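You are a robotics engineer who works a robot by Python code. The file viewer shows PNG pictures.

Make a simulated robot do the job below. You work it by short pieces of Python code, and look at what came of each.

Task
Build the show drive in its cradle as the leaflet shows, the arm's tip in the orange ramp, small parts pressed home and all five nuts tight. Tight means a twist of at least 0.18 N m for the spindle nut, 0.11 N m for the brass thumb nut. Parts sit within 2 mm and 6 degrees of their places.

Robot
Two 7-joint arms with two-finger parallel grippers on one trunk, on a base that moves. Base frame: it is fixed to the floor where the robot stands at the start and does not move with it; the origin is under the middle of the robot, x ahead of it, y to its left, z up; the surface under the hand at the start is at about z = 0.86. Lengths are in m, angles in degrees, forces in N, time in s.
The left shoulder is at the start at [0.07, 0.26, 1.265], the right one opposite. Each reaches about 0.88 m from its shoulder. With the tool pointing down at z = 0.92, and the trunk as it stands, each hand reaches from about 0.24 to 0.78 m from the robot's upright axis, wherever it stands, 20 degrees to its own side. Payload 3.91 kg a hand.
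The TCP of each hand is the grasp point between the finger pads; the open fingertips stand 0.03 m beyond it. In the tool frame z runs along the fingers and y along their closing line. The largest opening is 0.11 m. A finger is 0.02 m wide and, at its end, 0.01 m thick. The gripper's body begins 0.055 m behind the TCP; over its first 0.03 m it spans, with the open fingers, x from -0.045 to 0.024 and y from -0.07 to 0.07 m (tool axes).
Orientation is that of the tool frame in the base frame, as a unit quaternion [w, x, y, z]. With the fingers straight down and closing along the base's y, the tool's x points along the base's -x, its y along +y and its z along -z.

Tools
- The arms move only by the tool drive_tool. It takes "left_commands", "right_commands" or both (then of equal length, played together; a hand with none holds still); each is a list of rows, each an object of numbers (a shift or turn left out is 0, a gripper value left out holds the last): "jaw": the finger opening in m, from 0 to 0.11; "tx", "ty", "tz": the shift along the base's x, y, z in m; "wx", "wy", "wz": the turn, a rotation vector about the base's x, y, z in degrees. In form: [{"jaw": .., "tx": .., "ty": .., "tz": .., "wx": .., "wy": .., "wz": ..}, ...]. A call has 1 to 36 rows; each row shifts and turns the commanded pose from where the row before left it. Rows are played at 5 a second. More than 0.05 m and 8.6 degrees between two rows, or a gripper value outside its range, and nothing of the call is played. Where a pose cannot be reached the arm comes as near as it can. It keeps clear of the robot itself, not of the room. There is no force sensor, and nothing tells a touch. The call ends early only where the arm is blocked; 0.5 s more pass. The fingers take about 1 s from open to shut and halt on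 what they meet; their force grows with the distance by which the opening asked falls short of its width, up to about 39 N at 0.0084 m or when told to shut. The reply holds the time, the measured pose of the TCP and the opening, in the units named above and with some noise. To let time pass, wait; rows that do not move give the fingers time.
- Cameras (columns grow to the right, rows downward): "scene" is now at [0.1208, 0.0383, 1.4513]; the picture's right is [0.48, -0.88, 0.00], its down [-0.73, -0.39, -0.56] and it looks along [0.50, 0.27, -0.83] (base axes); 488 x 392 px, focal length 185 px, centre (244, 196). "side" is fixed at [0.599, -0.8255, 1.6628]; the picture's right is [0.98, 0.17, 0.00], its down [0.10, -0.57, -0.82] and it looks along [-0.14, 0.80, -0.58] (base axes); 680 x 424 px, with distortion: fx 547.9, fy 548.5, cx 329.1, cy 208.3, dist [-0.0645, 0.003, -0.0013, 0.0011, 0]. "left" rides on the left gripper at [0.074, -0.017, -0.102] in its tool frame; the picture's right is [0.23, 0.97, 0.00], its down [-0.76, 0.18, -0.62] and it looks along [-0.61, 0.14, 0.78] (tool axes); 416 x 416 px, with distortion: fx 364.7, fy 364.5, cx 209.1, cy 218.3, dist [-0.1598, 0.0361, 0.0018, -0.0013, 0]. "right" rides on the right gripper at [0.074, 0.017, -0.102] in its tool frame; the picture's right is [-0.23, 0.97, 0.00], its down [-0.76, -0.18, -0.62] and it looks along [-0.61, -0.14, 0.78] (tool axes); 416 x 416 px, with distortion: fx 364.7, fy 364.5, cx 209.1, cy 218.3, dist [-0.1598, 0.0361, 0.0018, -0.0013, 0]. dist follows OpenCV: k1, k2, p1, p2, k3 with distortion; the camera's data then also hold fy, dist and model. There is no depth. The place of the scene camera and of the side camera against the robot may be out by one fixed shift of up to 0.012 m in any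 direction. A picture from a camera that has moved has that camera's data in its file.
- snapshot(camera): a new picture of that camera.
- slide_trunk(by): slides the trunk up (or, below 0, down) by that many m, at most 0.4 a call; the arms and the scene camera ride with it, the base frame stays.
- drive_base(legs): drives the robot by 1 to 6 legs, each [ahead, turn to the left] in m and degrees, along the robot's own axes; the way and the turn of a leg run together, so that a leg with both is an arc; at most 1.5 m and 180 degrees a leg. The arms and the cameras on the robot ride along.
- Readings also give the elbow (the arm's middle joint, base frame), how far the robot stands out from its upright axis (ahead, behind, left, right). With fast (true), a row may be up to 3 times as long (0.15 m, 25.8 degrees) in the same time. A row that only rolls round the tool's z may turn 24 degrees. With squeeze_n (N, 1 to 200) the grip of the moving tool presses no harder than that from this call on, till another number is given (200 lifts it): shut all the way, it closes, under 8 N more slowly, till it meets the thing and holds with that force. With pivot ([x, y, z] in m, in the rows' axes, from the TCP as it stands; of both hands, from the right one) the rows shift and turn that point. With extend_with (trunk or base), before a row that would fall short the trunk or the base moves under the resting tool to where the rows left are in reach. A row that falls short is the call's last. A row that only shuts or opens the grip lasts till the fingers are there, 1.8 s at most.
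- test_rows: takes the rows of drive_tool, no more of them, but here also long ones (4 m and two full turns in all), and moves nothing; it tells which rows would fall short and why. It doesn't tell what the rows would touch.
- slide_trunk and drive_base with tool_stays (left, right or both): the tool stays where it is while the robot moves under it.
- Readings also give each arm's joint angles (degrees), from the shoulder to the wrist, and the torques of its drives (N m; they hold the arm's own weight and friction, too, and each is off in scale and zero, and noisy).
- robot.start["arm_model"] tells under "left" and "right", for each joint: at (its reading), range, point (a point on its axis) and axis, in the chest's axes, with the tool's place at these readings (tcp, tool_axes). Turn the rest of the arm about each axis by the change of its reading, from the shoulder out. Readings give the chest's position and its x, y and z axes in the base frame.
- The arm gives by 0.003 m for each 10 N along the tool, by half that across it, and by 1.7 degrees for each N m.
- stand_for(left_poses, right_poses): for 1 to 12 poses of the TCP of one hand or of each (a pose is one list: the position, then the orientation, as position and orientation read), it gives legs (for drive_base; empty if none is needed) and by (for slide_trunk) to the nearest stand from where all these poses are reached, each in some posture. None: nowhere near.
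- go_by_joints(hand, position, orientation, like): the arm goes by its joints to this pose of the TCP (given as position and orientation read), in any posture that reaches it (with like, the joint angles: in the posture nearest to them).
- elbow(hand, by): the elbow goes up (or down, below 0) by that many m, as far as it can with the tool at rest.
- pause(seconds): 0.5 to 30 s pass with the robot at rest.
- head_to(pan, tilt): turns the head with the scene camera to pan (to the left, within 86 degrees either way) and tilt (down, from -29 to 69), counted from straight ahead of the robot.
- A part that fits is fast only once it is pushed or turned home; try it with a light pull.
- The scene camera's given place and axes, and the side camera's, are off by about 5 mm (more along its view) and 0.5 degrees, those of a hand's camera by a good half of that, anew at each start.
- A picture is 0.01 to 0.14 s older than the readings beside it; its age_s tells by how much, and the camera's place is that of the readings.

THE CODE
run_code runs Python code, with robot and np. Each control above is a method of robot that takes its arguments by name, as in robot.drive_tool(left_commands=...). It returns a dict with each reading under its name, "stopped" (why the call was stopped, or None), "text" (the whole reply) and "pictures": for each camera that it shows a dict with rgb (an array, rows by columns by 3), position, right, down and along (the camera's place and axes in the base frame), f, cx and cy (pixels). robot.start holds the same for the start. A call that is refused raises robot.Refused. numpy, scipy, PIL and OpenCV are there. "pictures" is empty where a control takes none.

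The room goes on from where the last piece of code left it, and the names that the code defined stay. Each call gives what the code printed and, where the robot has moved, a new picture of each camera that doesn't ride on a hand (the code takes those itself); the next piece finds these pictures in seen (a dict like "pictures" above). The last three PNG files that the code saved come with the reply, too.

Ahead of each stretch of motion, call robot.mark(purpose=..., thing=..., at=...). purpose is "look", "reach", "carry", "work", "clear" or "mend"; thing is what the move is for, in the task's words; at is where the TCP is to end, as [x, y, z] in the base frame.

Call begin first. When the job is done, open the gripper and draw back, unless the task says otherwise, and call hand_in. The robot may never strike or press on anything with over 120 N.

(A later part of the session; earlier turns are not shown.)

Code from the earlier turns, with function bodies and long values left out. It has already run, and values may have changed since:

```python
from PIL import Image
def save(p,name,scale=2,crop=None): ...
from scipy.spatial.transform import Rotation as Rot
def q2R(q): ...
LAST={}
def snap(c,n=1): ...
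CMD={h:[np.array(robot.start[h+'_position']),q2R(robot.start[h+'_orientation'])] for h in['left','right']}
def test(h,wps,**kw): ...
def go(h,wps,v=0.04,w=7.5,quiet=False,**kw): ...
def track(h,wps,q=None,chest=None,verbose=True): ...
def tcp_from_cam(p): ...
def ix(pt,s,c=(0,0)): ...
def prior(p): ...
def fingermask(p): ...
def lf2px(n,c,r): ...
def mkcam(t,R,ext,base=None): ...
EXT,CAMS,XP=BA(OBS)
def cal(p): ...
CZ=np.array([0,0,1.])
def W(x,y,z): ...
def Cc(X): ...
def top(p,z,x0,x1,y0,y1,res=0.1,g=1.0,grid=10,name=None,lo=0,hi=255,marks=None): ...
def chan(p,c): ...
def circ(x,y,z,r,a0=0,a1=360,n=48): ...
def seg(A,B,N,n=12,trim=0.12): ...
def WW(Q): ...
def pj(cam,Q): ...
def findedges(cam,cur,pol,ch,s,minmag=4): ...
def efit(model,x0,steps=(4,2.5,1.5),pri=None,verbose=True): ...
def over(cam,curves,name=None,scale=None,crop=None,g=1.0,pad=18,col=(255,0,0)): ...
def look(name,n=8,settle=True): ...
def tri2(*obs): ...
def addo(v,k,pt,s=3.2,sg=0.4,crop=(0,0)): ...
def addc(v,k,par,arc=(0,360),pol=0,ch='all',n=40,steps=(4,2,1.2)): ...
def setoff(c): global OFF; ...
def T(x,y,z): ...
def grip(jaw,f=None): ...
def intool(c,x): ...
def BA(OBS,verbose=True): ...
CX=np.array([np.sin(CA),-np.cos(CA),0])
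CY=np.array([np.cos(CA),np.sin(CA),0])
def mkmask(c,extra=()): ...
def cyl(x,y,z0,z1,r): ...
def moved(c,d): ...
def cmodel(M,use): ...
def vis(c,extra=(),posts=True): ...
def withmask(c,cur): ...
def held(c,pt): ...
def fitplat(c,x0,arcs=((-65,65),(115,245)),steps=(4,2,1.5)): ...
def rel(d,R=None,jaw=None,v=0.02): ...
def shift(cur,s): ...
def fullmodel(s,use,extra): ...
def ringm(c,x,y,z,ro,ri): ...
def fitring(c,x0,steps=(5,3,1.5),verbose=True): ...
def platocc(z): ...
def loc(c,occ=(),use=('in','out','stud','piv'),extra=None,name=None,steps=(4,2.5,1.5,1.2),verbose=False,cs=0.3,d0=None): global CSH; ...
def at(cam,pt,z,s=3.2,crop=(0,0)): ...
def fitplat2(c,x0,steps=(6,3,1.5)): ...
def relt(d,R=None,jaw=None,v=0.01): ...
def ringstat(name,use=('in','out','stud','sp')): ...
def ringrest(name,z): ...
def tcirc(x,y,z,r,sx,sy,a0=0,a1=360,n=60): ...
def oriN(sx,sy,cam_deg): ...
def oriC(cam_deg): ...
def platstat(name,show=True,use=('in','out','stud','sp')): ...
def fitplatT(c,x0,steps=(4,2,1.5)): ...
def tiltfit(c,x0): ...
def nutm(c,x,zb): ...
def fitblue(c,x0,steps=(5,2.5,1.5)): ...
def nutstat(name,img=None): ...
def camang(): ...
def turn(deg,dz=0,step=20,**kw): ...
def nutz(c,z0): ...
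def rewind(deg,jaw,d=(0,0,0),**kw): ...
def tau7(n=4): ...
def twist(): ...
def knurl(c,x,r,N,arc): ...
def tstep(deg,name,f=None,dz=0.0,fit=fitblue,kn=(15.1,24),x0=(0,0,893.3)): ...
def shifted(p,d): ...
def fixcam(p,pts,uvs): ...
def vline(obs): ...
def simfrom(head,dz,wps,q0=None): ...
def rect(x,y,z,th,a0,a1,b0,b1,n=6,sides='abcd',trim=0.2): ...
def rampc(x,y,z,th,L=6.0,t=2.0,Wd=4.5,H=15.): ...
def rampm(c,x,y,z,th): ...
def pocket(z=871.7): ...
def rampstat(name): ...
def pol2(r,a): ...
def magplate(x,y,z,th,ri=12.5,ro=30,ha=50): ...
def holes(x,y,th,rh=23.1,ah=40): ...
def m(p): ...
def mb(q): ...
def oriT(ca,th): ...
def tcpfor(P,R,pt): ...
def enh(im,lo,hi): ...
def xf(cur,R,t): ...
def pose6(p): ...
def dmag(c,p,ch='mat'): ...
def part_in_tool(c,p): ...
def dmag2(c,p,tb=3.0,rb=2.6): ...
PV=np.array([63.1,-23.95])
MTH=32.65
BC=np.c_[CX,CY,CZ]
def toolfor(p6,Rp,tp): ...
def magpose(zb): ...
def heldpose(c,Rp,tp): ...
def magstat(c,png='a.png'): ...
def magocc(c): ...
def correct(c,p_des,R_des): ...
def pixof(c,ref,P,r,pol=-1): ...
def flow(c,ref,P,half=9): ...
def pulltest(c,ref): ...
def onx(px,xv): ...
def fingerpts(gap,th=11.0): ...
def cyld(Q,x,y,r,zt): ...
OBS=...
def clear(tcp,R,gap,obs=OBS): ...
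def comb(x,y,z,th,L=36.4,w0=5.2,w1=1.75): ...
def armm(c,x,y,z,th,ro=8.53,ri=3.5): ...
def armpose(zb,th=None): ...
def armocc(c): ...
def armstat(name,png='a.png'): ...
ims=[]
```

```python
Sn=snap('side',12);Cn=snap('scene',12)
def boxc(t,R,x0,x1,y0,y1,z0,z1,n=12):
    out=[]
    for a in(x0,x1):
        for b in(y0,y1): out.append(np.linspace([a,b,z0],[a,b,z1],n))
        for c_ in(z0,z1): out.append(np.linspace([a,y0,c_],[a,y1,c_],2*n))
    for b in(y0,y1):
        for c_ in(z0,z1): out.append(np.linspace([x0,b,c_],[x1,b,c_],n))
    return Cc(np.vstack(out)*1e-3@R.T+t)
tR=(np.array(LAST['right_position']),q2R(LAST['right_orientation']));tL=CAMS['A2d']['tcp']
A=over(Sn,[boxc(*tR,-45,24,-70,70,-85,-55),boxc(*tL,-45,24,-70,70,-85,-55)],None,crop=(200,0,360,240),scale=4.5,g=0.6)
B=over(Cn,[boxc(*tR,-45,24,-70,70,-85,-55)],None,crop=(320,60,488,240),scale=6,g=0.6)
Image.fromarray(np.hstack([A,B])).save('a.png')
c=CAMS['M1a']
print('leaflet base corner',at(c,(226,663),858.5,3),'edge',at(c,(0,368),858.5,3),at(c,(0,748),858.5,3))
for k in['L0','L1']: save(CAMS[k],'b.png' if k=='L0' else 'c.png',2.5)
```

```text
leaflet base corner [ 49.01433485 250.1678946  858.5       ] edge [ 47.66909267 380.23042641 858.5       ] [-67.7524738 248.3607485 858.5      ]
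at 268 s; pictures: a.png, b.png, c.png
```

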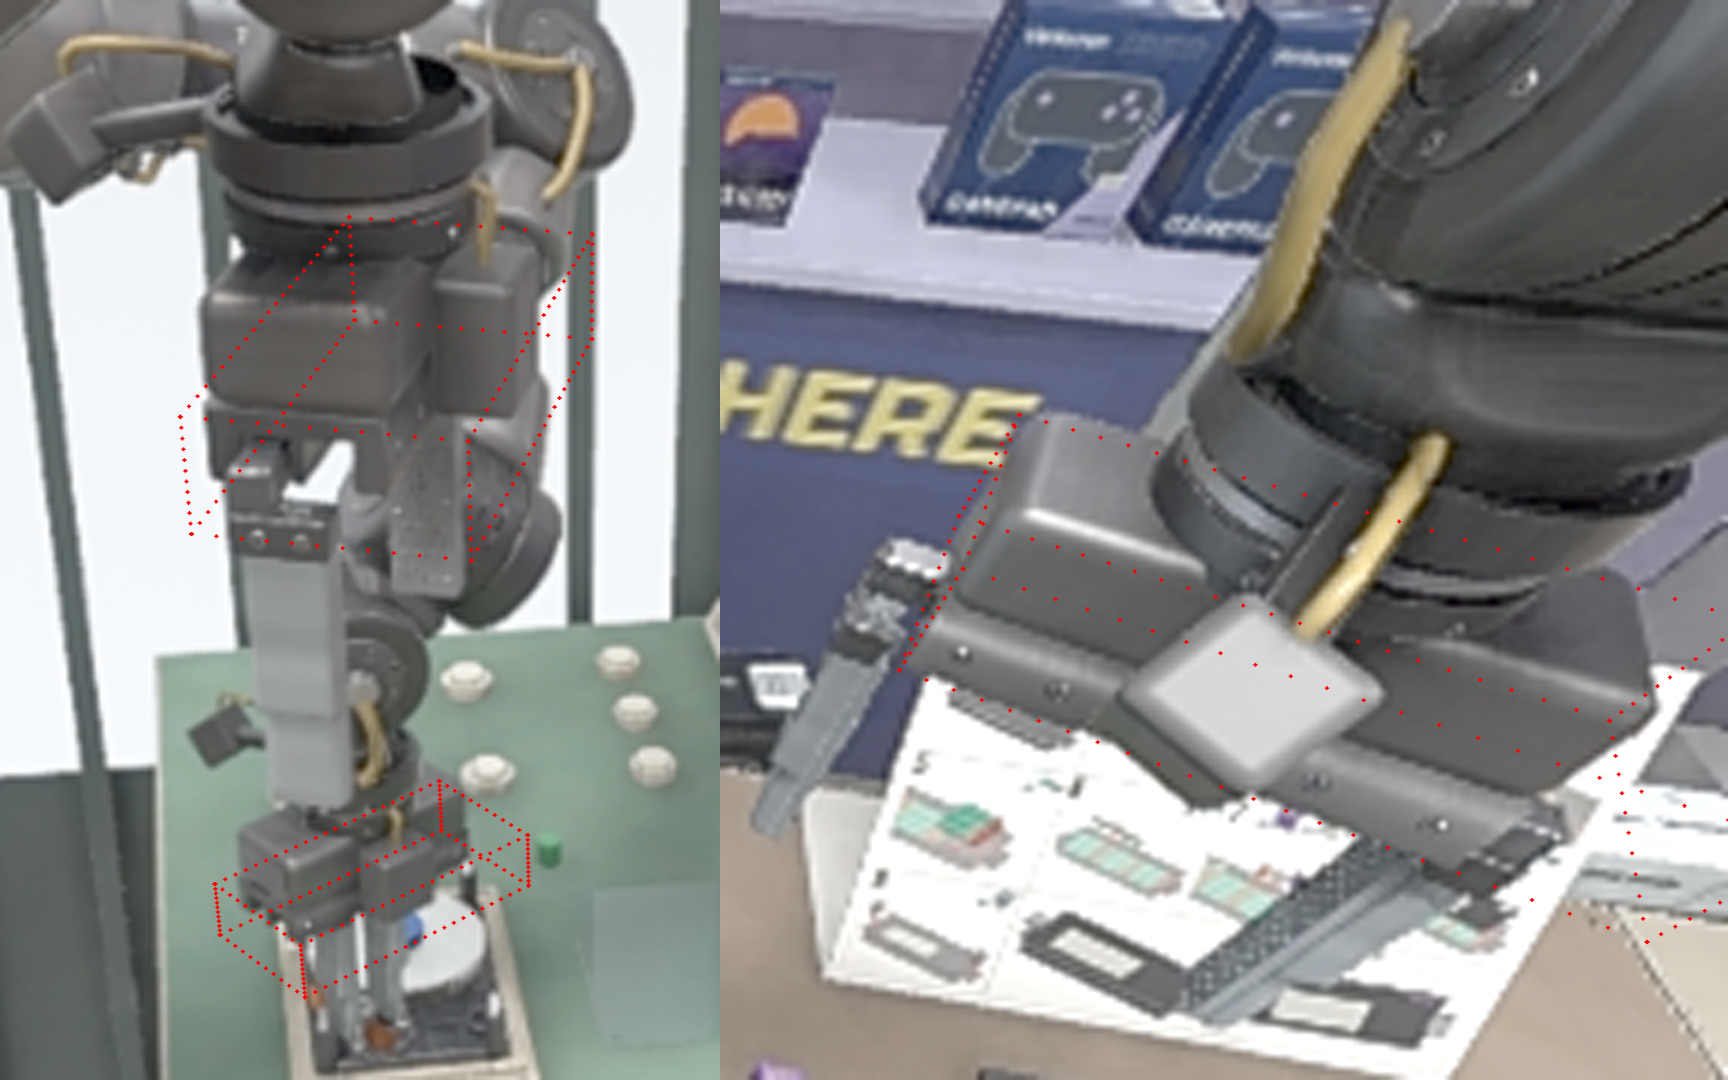

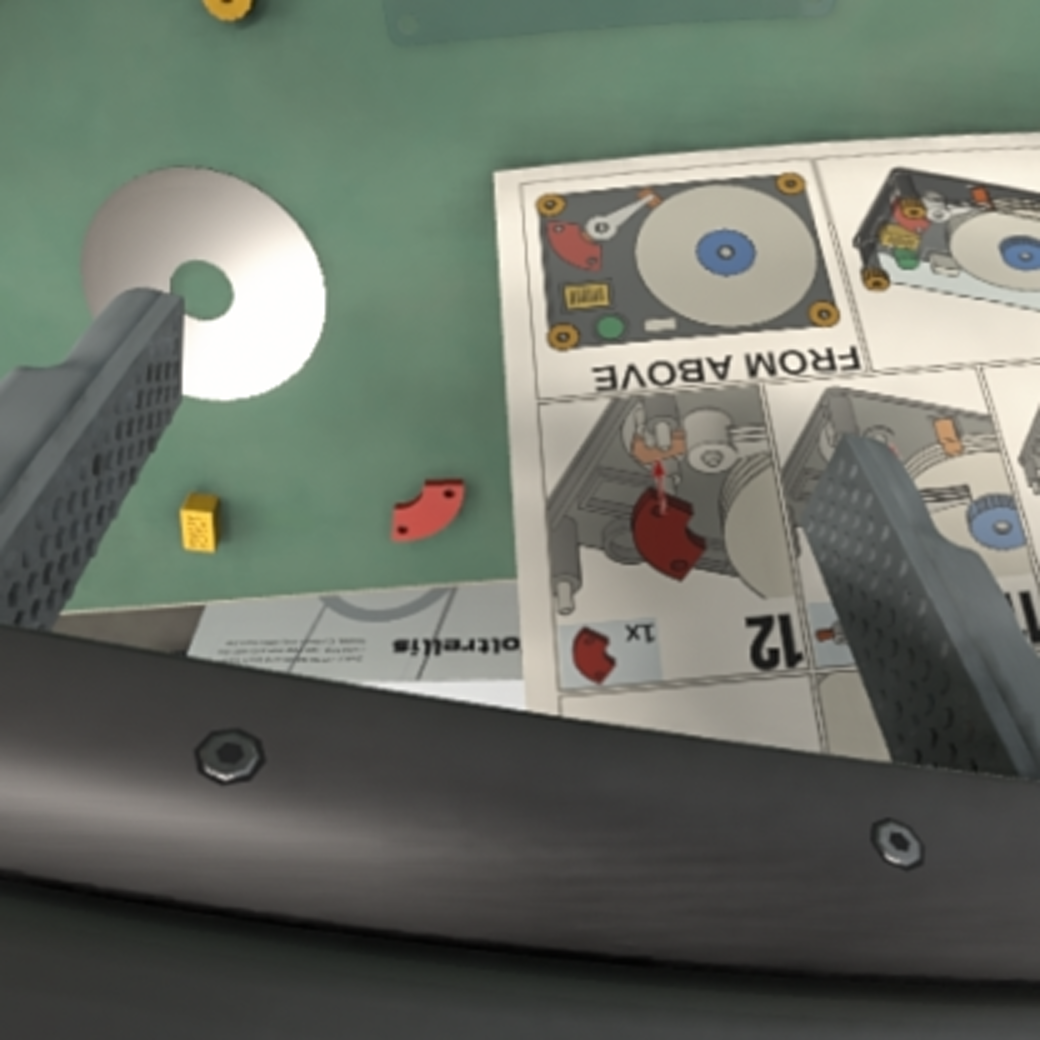

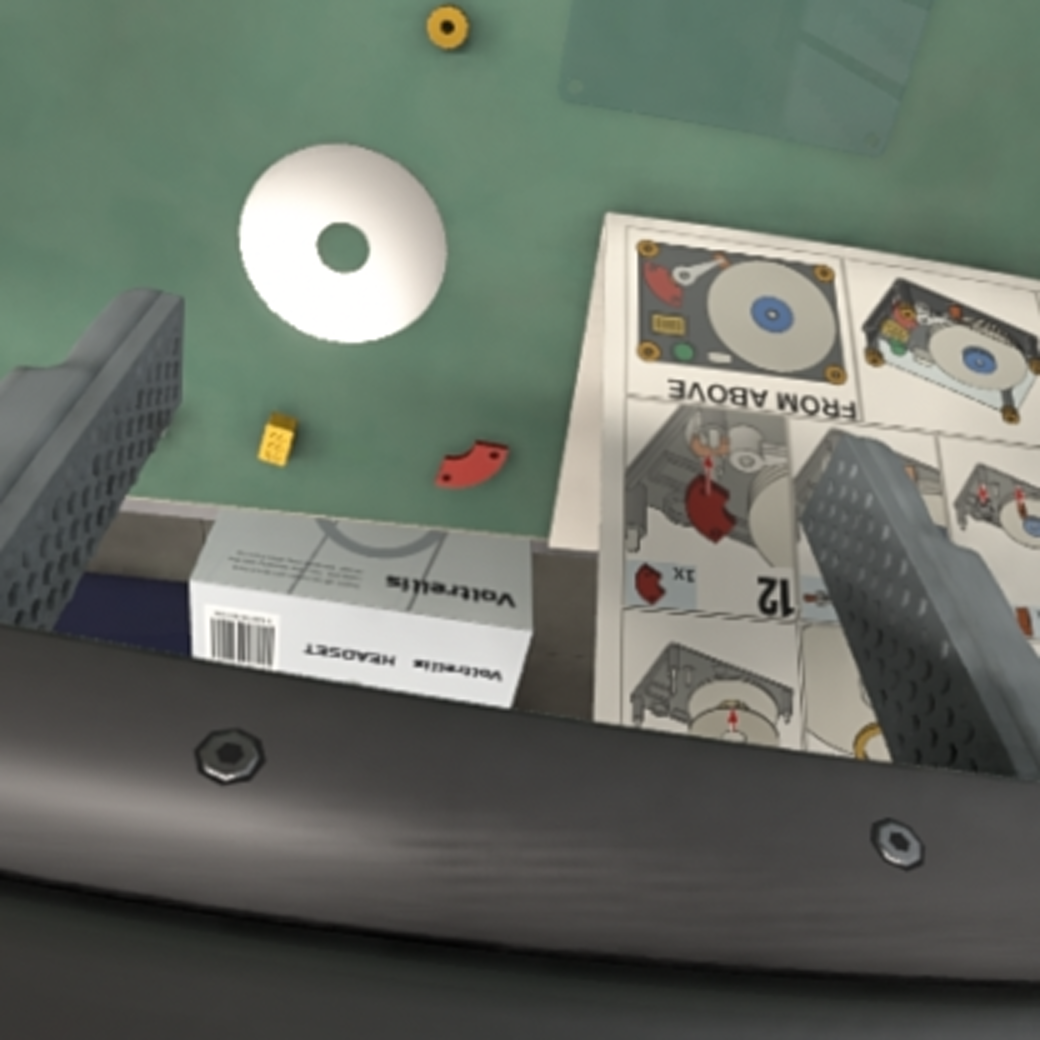

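```python
def redm(c,x,y,z,th,ri=11.9,ro=29.2,rh=2.4):
    hA,hB=holes(x,y,th,23.05,39.1);cs=magplate(x,y,z,th,ri,ro,50.2)
    return [(c,cu,-1,'r') for cu in cs]+[(c,circ(h[0],h[1],z,rh,n=16),1,'r') for h in(hA,hB)]
ims=[]
for k in['L0','L1','M1a']:
    cc=dict(CAMS[k]);cc.pop('mask',None);q=efit(lambda q:redm(cc,q[0],q[1],862.3,q[2]),[108,379,126],steps=(4,2,1.5));ims.append(over(cc,[e[1] for e in redm(cc,q[0],q[1],862.3,q[2])],None,scale=8,pad=10)[:480,:480]);print(k,q.round(1))
Image.fromarray(np.hstack([np.pad(i,((0,480-i.shape[0]),(0,480-i.shape[1]),(0,0))) for i in ims])).save('a.png')
def bx(x0,x1,y0,y1,z0,z1): return np.array([[a,b,c_] for a in(x0,x1) for b in(y0,y1) for c_ in(z0,z1)],float)
def handparts(gap):
    cam0=np.array([74,-17,-102.]);al=np.array([-0.61,0.14,0.78]);ri=np.array([0.23,0.97,0]);dn=np.array([-0.76,0.18,-0.62])
    return {'housing':bx(-22,24,-65,65,-97,-55),'motor':bx(-45,-22,-28,28,-100,-58),'fingers':bx(-10,10,-gap/2-17,gap/2+17,-55,30),
      'camera':np.array([cam0+a*al+b*ri+d*dn for a in(0,-26) for b in(-13,13) for d in(-13,13)]),'ring':cyl(0,0,-160,-97,43),'wrist':cyl(0,0,-310,-160,58)}
def extent(tcp,R,gap):
    o={}
    for k,Q in handparts(gap).items():
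        Z=Q@(BC.T@R).T+Cc(tcp)[0];o[k]=(int(Z[:,0].min()),int(Z[:,1].max()))
    return o
for k in['M1a','M1c','M1d']: print(k,extent(*CAMS[k]['tcp'],21))
RC=np.array([108.0,378.5]);RTH=126.0;mid=RC+pol2(18.7,RTH)
for th in(15,20,25,30,35):
    R=oriT(RTH,th);e=mid-pol2(1.0,RTH);tp=tcpfor((e[0],e[1],858.3),R,(-10,0,30));print(th,extent(tp,R,56))
# final place of the red magnet: closing direction and offset
OB2=dict(OBS);OB2['platter']=(0,0,48.2,885.4);OB2['hub']=(*PV,8.6,887.5)
for sk in(0,10,15,20,25,30):
    ca=MTH+sk;R=oriC(ca);cB=PV+pol2(29.2,MTH-50.2);cA=PV+pol2(29.2,MTH+50.2);m_=(cA+cB)/2;xb=(cB-m_)@pol2(1,ca);w=abs((cA-cB)@pol2(1,ca+90))
    for xB in(-8,-7,-6):
        t_=m_-pol2(xB-xb,ca);cl=clear(W(t_[0],t_[1],881.2+30),R,w+3,OB2);print(sk,'B at',xB,'A at',round(xB-2*xb,1),'w',round(w,1),{k:cl[k] for k in('platter','post','stud','hub','bossA','bossB')})
```

```text
fit [108.49 378.01 126.54] sd [0.09 0.08 0.28] n [30, 12, 10, 10, 16, 16] med px [0.09, 0.11, 0.1, 0.1, 0.35, 0.31]
L0 [108.5 378.  126.5]
fit [108.28 378.2  126.48] sd [0.1  0.1  0.35] n [30, 12, 10, 10, 16, 16] med px [0.1, 0.1, 0.16, 0.2, 0.2, 0.35]
L1 [108.3 378.2 126.5]
fit [107.51 376.68 125.93] sd [0.07 0.06 0.19] n [30, 12, 10, 10, 16, 16] med px [0.09, 0.11, 0.03, 0.01, 0.3, 0.3]
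M1a [107.5 376.7 125.9]
M1a {'housing': (182, 416), 'motor': (199, 357), 'fingers': (220, 383), 'camera': (260, 460), 'ring': (205, 402), 'wrist': (190, 418)}
M1c {'housing': (229, 389), 'motor': (265, 342), 'fingers': (269, 386), 'camera': (257, 458), 'ring': (246, 401), 'wrist': (220, 408)}
M1d {'housing': (189, 387), 'motor': (225, 340), 'fingers': (227, 382), 'camera': (221, 457), 'ring': (211, 400), 'wrist': (197, 407)}
15 {'housing': (38, 439), 'motor': (95, 381), 'fingers': (49, 434), 'camera': (30, 444), 'ring': (69, 415), 'wrist': (64, 417)}
20 {'housing': (43, 433), 'motor': (99, 375), 'fingers': (50, 434), 'camera': (38, 432), 'ring': (76, 406), 'wrist': (74, 403)}
25 {'housing': (48, 426), 'motor': (103, 370), 'fingers': (50, 433), 'camera': (47, 420), 'ring': (82, 396), 'wrist': (84, 389)}
30 {'housing': (52, 420), 'motor': (106, 365), 'fingers': (51, 433), 'camera': (56, 407), 'ring': (89, 387), 'wrist': (93, 375)}
35 {'housing': (57, 414), 'motor': (110, 360), 'fingers': (51, 432), 'camera': (66, 395), 'ring': (95, 378), 'wrist': (102, 362)}
0 B at -8 A at -8.0 w 44.9 {'platter': 11.9, 'post': 0.5, 'stud': 3.2, 'hub': 20.6, 'bossA': 5.3, 'bossB': 5.3}
0 B at -7 A at -7.0 w 44.9 {'platter': 10.9, 'post': -0.5, 'stud': 2.2, 'hub': 20.0, 'bossA': 5.3, 'bossB': 5.3}
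0 B at -6 A at -6.0 w 44.9 {'platter': 10.0, 'post': -1.5, 'stud': 1.2, 'hub': 19.5, 'bossA': 5.3, 'bossB': 5.3}
10 B at -8 A at -0.2 w 44.2 {'platter': 3.4, 'post': 1.8, 'stud': 4.5, 'hub': 15.3, 'bossA': 5.1, 'bossB': 5.3}
10 B at -7 A at 0.8 w 44.2 {'platter': 2.6, 'post': 0.8, 'stud': 3.5, 'hub': 14.8, 'bossA': 5.1, 'bossB': 5.3}
10 B at -6 A at 1.8 w 44.2 {'platter': 1.8, 'post': -0.2, 'stud': 2.5, 'hub': 14.3, 'bossA': 5.1, 'bossB': 5.3}
15 B at -8 A at 3.6 w 43.3 {'platter': 0.2, 'post': 2.5, 'stud': 5.2, 'hub': 12.4, 'bossA': 4.8, 'bossB': 5.2}
15 B at -7 A at 4.6 w 43.3 {'platter': -0.5, 'post': 1.5, 'stud': 4.2, 'hub': 11.9, 'bossA': 4.8, 'bossB': 5.2}
15 B at -6 A at 5.6 w 43.3 {'platter': -1.2, 'post': 0.5, 'stud': 3.2, 'hub': 11.5, 'bossA': 4.8, 'bossB': 5.2}
20 B at -8 A at 7.3 w 42.2 {'platter': -1.9, 'post': 2.9, 'stud': 5.6, 'hub': 9.4, 'bossA': 4.6, 'bossB': 5.1}
20 B at -7 A at 8.3 w 42.2 {'platter': -2.5, 'post': 1.9, 'stud': 4.6, 'hub': 9.0, 'bossA': 4.6, 'bossB': 5.1}
20 B at -6 A at 9.3 w 42.2 {'platter': -3.1, 'post': 0.9, 'stud': 3.6, 'hub': 8.6, 'bossA': 4.6, 'bossB': 5.1}
25 B at -8 A at 11.0 w 40.7 {'platter': -2.8, 'post': 3.4, 'stud': 6.1, 'hub': 6.4, 'bossA': 4.2, 'bossB': 4.9}
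25 B at -7 A at 12.0 w 40.7 {'platter': -3.3, 'post': 2.4, 'stud': 5.1, 'hub': 6.0, 'bossA': 4.2, 'bossB': 4.9}
25 B at -6 A at 13.0 w 40.7 {'platter': -3.6, 'post': 1.4, 'stud': 4.1, 'hub': 5.8, 'bossA': 4.2, 'bossB': 4.9}
30 B at -8 A at 14.4 w 38.9 {'platter': -2.5, 'post': 3.7, 'stud': 6.4, 'hub': 3.4, 'bossA': 3.8, 'bossB': 4.6}
30 B at -7 A at 15.4 w 38.9 {'platter': -2.7, 'post': 2.7, 'stud': 5.4, 'hub': 3.1, 'bossA': 3.9, 'bossB': 4.6}
30 B at -6 A at 16.4 w 38.9 {'platter': -2.9, 'post': 1.7, 'stud': 4.4, 'hub': 3.0, 'bossA': 4.0, 'bossB': 4.6}
at 268 s; pictures: a.png
```

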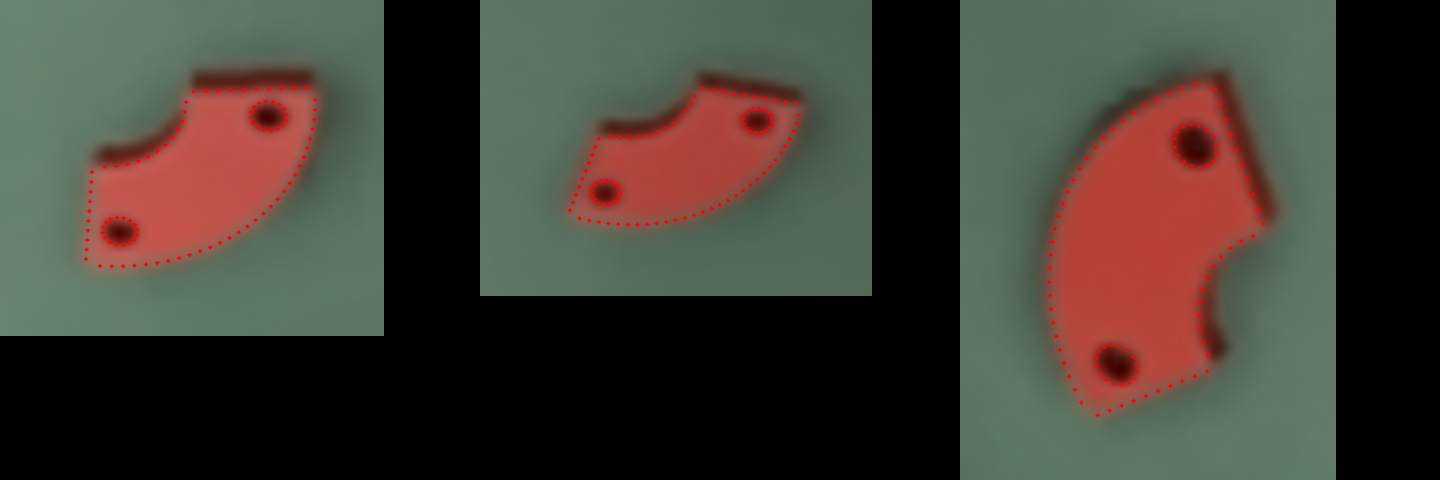

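```python
def pathcheck(wps,gap=56):
    p,R=CMD['left'];worst={}
    for wp in wps:
        p1=p if wp[0] is None else np.array(wp[0]);R1=R if wp[1] is None else wp[1];rv=Rot.from_matrix(R1@R.T).as_rotvec()
        for s in np.linspace(0,1,15):
            Ri=Rot.from_rotvec(rv*s).as_matrix()@R;ti=Cc(p+(p1-p)*s)[0]
            for k,Q in handparts(gap).items():
                if k=='fingers': Q=fingerpts(gap)
                Z=Q@(BC.T@Ri).T+ti
                dl=np.maximum(Z[:,0]-52,np.maximum((Z[:,2]-858-(Z[:,1]-246)*1.73)/2,Z[:,2]-1135)).min();dg=457-Z[:,1].max()
                for nm,d in(('leaflet',dl),('glass',dg)):
                    if nm not in worst or d<worst[nm][0]: worst[nm]=(round(float(d),1),k)
        p,R=p1,R1
    print(worst);return min(v[0] for v in worst.values())
RC=np.array([108.1,377.6]);RTH=126.3;mid=RC+pol2(18.7,RTH);RL=oriT(RTH,35);e=mid-pol2(1.0,RTH)
pgr=tcpfor((e[0],e[1],858.3),RL,(-10,0,30))
hov=pgr+(12*CX-14*CY+16*CZ)*1e-3
p0=CMD['left'][0]+[0,0,0.003]
wps=[(p0+[0,0,0.02],None,None,0.01),(W(72,-15,950),None,None,0.02),(W(150,170,960),oriT(160,20),0.054,0.045),(hov+(20*CX-35*CY+15*CZ)*1e-3,RL,None,0.04),(hov,RL,None,0.02)]
track('left',wps);r=test('left',wps);ok=pathcheck(wps)
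pathcheck(wps+[(pgr,RL)],54)
if 'every row' in r['text'] and ok>8:
    go('left',[(p0,None,None,0.003)],quiet=True)
    robot.mark(purpose="clear",thing="actuator arm",at=list(map(float,wps[1][0])))
    grip(0.0195,200)
    go('left',wps[:2],quiet=True)
    c=look('A3',settle=False);c=loc(c,[cyl(0,0,873,885.4,47.5),cyl(*PV,871,887.5,9)],use=('in','out','stud'));CAMS['A3']=c;top(c,887.4,22,98,-56,8,res=0.07,grid=5,name='b.png',g=0.7)
    robot.mark(purpose="reach",thing="red upper magnet",at=list(map(float,pgr)))
    go('left',wps[2:],w=8.4)
    c=look('U1a');save(c,'a.png',3)
```

```text
[0.348 0.043 0.934] True [  71.   57. -125.  134.  -55.  -41.  120.] max elbow v 0.239
[0.355 0.038 0.952] True [  75.   56. -125.  136.  -58.  -39.  125.] max elbow v 0.233
[ 0.539 -0.042  0.962] True [  86.   29. -126.  102.  -73.  -16.   76.] max elbow v 0.213
[ 0.705 -0.028  0.921] True [  83.   22. -139.   72.  -53.  -24.   25.] max elbow v 0.051
[ 0.74  -0.008  0.906] True [  80.   21. -140.   61.  -47.  -19.   18.] max elbow v 0.018
every row is in reach
{'leaflet': (16.5, 'fingers'), 'glass': (42.8, 'fingers')}
{'leaflet': (5.3, 'fingers'), 'glass': (29.4, 'fingers')}
left t=269.3 pos [0.3154 0.1543 0.9154] err mm [0.6 0.  1.3] rot err [ 0.36 -0.31  0.15] gap 0.0192 q [68.0, 56.4, -125.1, 130.4, -51.3, -42.0, 116.7] tau [11.2, 5.3, 1.83, 2.94, 0.08, 0.05, -0.05]
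A3 tcp(chassis mm) [ 72.7 -15.  949.3] vs cmd [ 0.2 -0.6 -0.7] rot [ 0.39 -0.29  0.03] gap 0.0192 elbow v 0.231
  located tcp [ 74.04 -15.41 949.02] tilt/yaw [  0.13   0.13 -56.28] d [ 1.37 -0.4  -0.33  0.03 -0.02 -0.09] cradle [ 0.94  0.49 -0.  ]
left t=274.0 pos [0.7036 0.2328 0.9067] err mm [ 1.3 -0.   0.3] rot err [ 0.07 -0.24  0.  ] gap 0.0542 q [75.4, 26.1, -124.1, 59.3, -52.4, -27.5, 7.5] tau [25.28, 3.61, 2.78, -2.07, 0.07, -0.7, -0.03]
U1a tcp(chassis mm) [115.7 371.1 905. ] vs cmd [ 0.7 -0.5  0.4] rot [ 0.02 -0.2   0.  ] gap 0.0542 elbow v 0.043
at 274 s; pictures: scene, side, b.png, a.png
```

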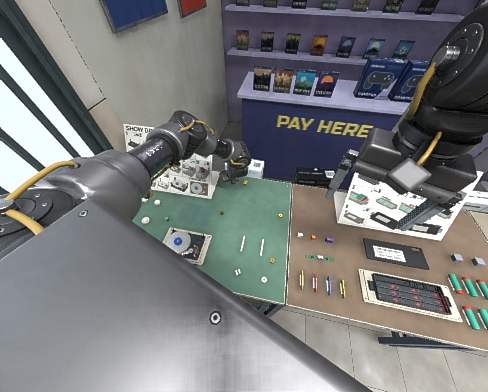

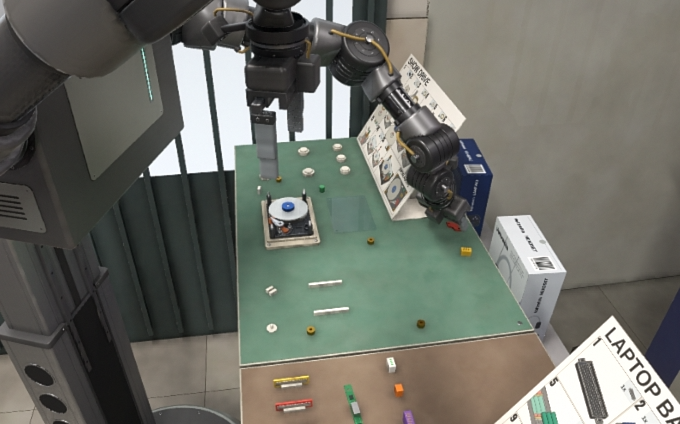

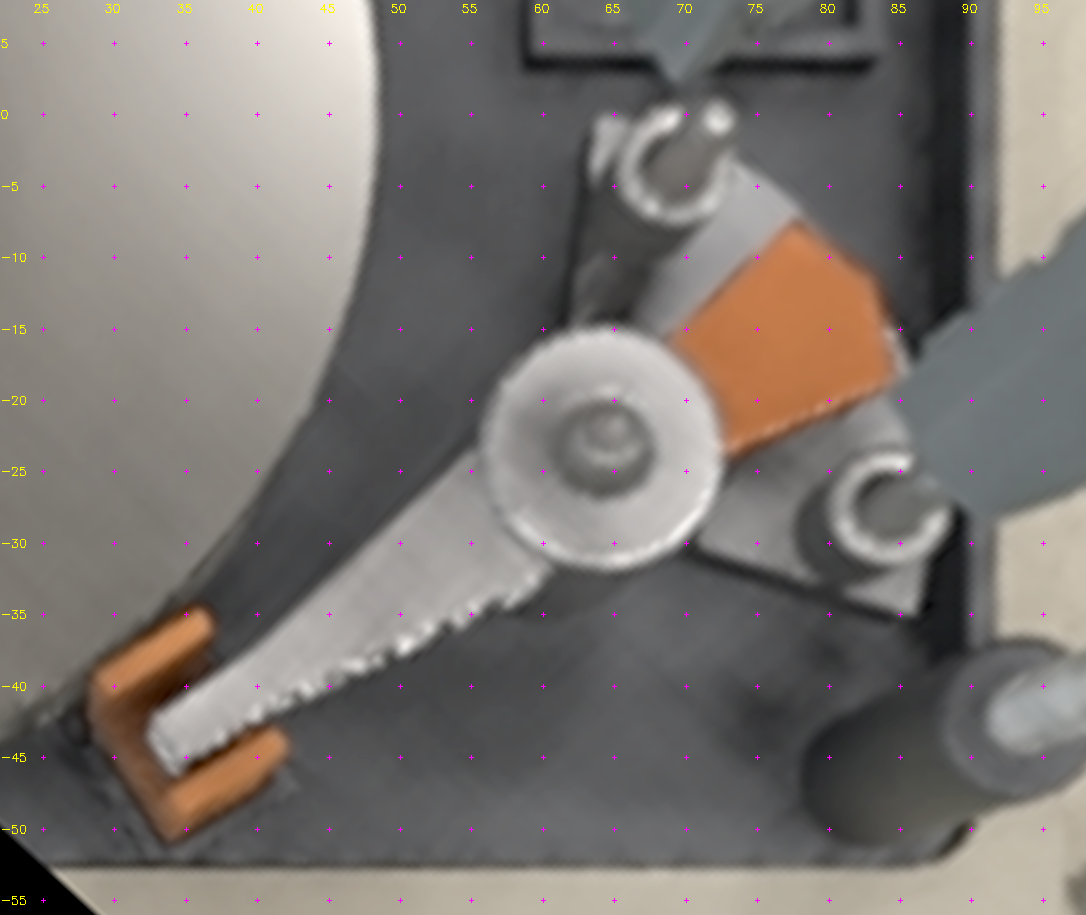

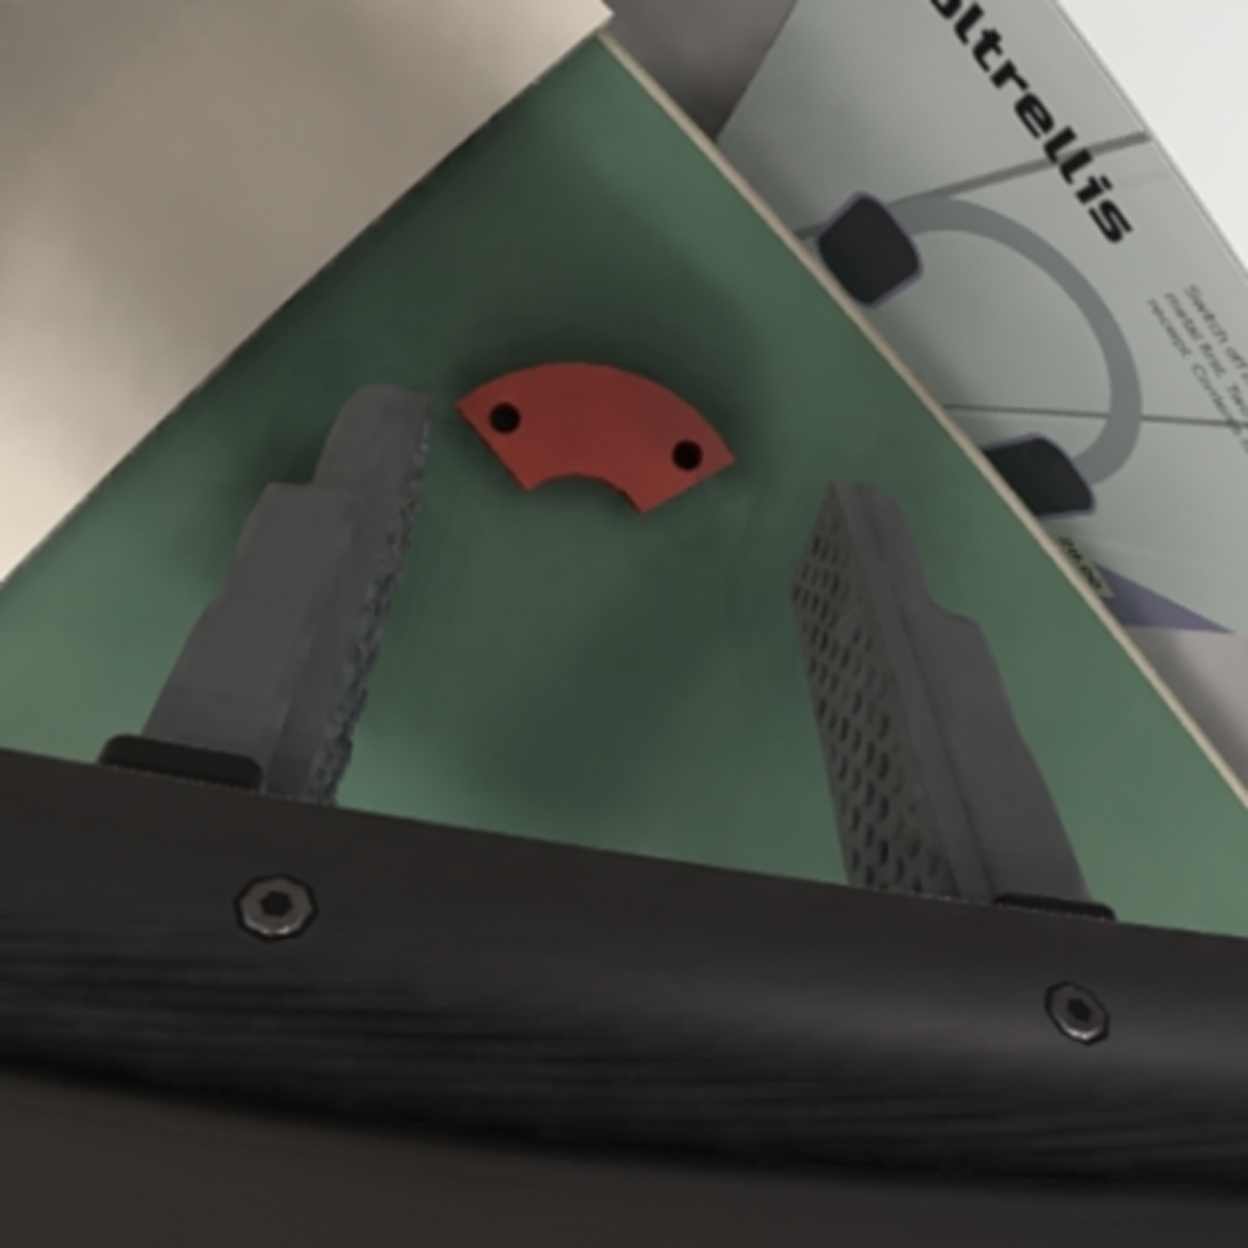

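```python
CSH=np.array([-0.55,-0.03,-0.1])
c=CAMS['U1a'];mkmask(c)
q=efit(lambda q:redm(c,*q),[108.1,377.6,862.3,126.3],steps=(4,2,1.5),pri=lambda y:(y[2]-862.3)/1.0)
print('leaflet base edge',at(c,(597,35),858.5,3),at(c,(0,582),858.5,3))
RC=q[:2];RTH=q[3];mid=RC+pol2(18.7,RTH);RL=oriT(RTH,35);e=mid-pol2(0.7,RTH)
pgr=tcpfor((e[0],e[1],858.3),RL,(-10,0,30));pd,Rd=correct(c,pgr,RL)
wps=[(pd+[0,0,0.007],Rd,0.051,0.008),(pd+[0,0,-0.0015],Rd,None,0.003)]
pathcheck(wps,51)
go('left',wps)
c=look('U1b');mkmask(c);save(c,'a.png',3);print(LAST['left_joint torques'])
q=efit(lambda q:redm(c,*q),q,steps=(4,2,1.5),pri=lambda y:(y[2]-862.3)/1.0)
for s in(1,-1): cn=q[:2]+pol2(29.2,q[3]+s*50.2);print('corner top',intool(c,[*cn,q[2]]),'bottom',intool(c,[*cn,q[2]-4]))
print('lowest edge z',held(c,(-10,-25,30))[2],held(c,(-10,25,30))[2])
```

```text
fit [107.36 377.1  861.85 126.4 ] sd [0.03 0.04 0.2  0.09] n [30, 12, 10, 10, 16, 16] med px [0.05, 0.2, 0.1, 0.1, 0.2, 0.16]
leaflet base edge [ 48.08789204 437.43928233 858.5       ] [ 49.00366783 308.19905153 858.5       ]
{'leaflet': (4.1, 'housing'), 'glass': (31.2, 'fingers')}
left t=276.0 pos [0.7114 0.2501 0.8898] err mm [0.9 0.1 1.2] rot err [ 0.19 -0.39 -0.06] gap 0.0508 q [71.7, 25.7, -121.6, 51.6, -48.7, -26.1, 0.8] tau [22.02, 3.2, 2.04, -2.02, 0.01, -0.19, -0.03]
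U1b tcp(chassis mm) [101.8 383.8 888.3] vs cmd [ 0.2 -0.5  1.5] rot [ 0.2  -0.41 -0.12] gap 0.0508 elbow v 0.045
[21.81, 3.55, 2.15, -2.1, 0.08, -0.18, 0.0]
fit [107.09 376.58 861.87 126.38] sd [0.03 0.03 0.17 0.09] n [30, 12, 10, 9, 16, 16] med px [0.1, 0.05, 0.11, 0.01, 0.19, 0.2]
corner top [ -7.29 -22.51  27.13] bottom [ -9.6  -22.51  30.4 ]
corner top [-7.26 22.36 27.22] bottom [-9.57 22.35 30.48]
lowest edge z 857.9619113642204 858.0158139862897
at 276 s; pictures: scene, side, a.png
```

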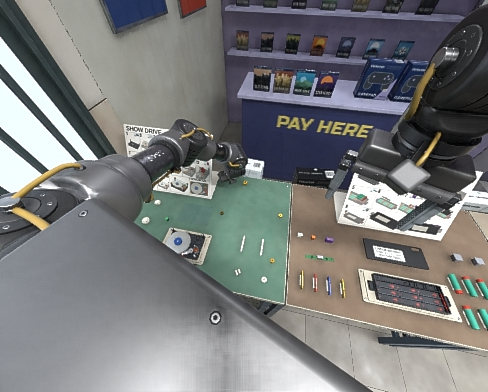

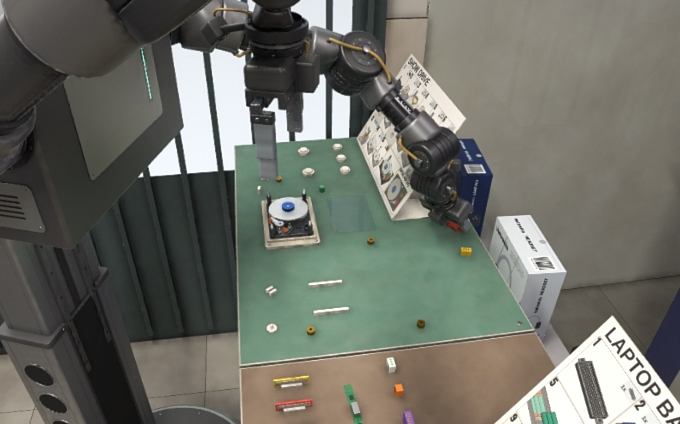

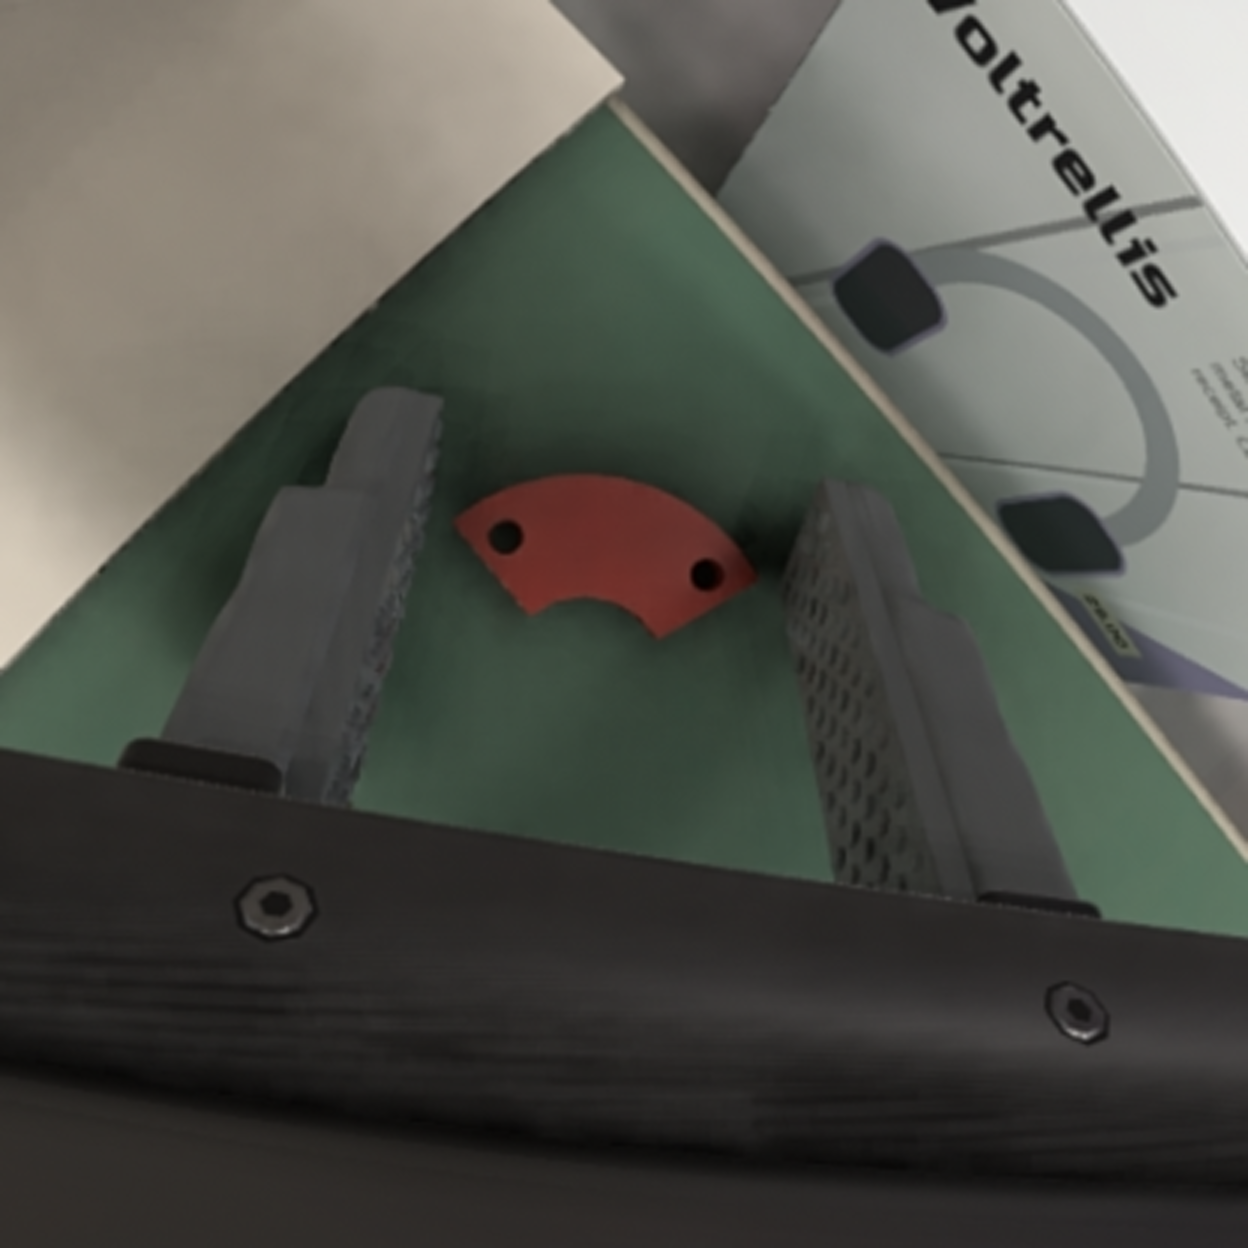

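```python
grip(0.0,10)
c=look('U1c',settle=False);c.pop('mask',None)
def redm2(c,x,y,z,th):
    L=redm(c,x,y,z,th);return [(c,circ(x,y,z,29.2,th-38,th+38,24),-1,'r')]+L[1:]
q=efit(lambda q:redm2(c,*q),q,steps=(4,2,1.5),pri=lambda y:(y[2]-861.9)/0.5)
UR,Ut=part_in_tool(c,[*q,0,0]);over(c,[e[1] for e in redm2(c,*q)],'b.png',pad=30)
if 0.041<LAST['left_finger_gap']<0.046:
    def redpose(m_,th,zb): o=np.array(m_)-pol2(18.7,th);return toolfor([o[0],o[1],zb+4,th,0,0],UR,Ut)
    p1,R1=correct(c,*redpose((125,352),116,861));p2,R2=correct(c,*redpose((160,305),76,861))
    p1=p1+[0,0,0.0012];p2=p2+[0,0,0.0012]
    wps=[rel((1,-1.5,3.5),v=0.004),(p1,R1,None,0.017),(p2,R2,None,0.015),(p2-[0,0,0.004],R2,None,0.003)]
    pathcheck(wps,45);track('left',wps)
    robot.mark(purpose="carry",thing="red upper magnet, out of the corner",at=list(map(float,p2)))
    go('left',wps,w=8.4)
    c=look('U1d');save(c,'a.png',3);print(LAST['left_joint torques'])
```

```text
left t=277.2 pos [0.7116 0.2496 0.8898] err mm [ 1.1 -0.4  1.2] rot err [ 0.   -0.2  -0.21] gap 0.0442 q [71.8, 25.7, -121.5, 51.6, -48.9, -26.0, 0.7] tau [22.6, 4.19, 2.07, -3.03, -0.2, -0.37, -0.1]
U1c tcp(chassis mm) [102.7 384.2 887.8] vs cmd [ 0.9 -1.2  1.1] rot [ 0.02 -0.24 -0.19] gap 0.0442 elbow v 0.045
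fit [108.01 377.13 861.53 126.26] sd [0.03 0.04 0.18 0.1 ] n [24, 12, 10, 8, 16, 13] med px [0.08, 0.1, 0.13, 0.1, 0.12, 0.21]
b.png crop (121, 127, 281, 241) scale 6.25
{'leaflet': (4.1, 'housing'), 'glass': (33.0, 'fingers')}
[0.752 0.004 0.892] True [  72.   26. -121.   53.  -49.  -26.    1.] max elbow v 0.044
[ 0.712 -0.021  0.893] True [  74.   30. -124.   70.  -47.  -34.    1.] max elbow v 0.069
[ 0.664 -0.049  0.893] True [  81.   37. -143.   89.  -10.  -35.  -40.] max elbow v 0.12
[ 0.664 -0.049  0.889] True [  80.   37. -143.   88.  -10.  -35.  -40.] max elbow v 0.119
left t=279.7 pos [0.6443 0.1699 0.8909] err mm [0.6 0.1 1.7] rot err [-0.18 -0.2  -0.32] gap 0.0442 q [70.7, 44.4, -121.9, 88.4, -15.9, -36.8, -53.3] tau [18.69, 4.67, 4.3, -0.12, 1.06, -0.2, -0.14]
U1d tcp(chassis mm) [156.6 295.2 888.6] vs cmd [ 0.3 -0.4  1.2] rot [-0.11 -0.17 -0.22] gap 0.0442 elbow v 0.163
[18.7, 5.3, 3.61, 0.07, 0.77, -0.29, -0.07]
at 280 s; pictures: scene, side, b.png, a.png
```

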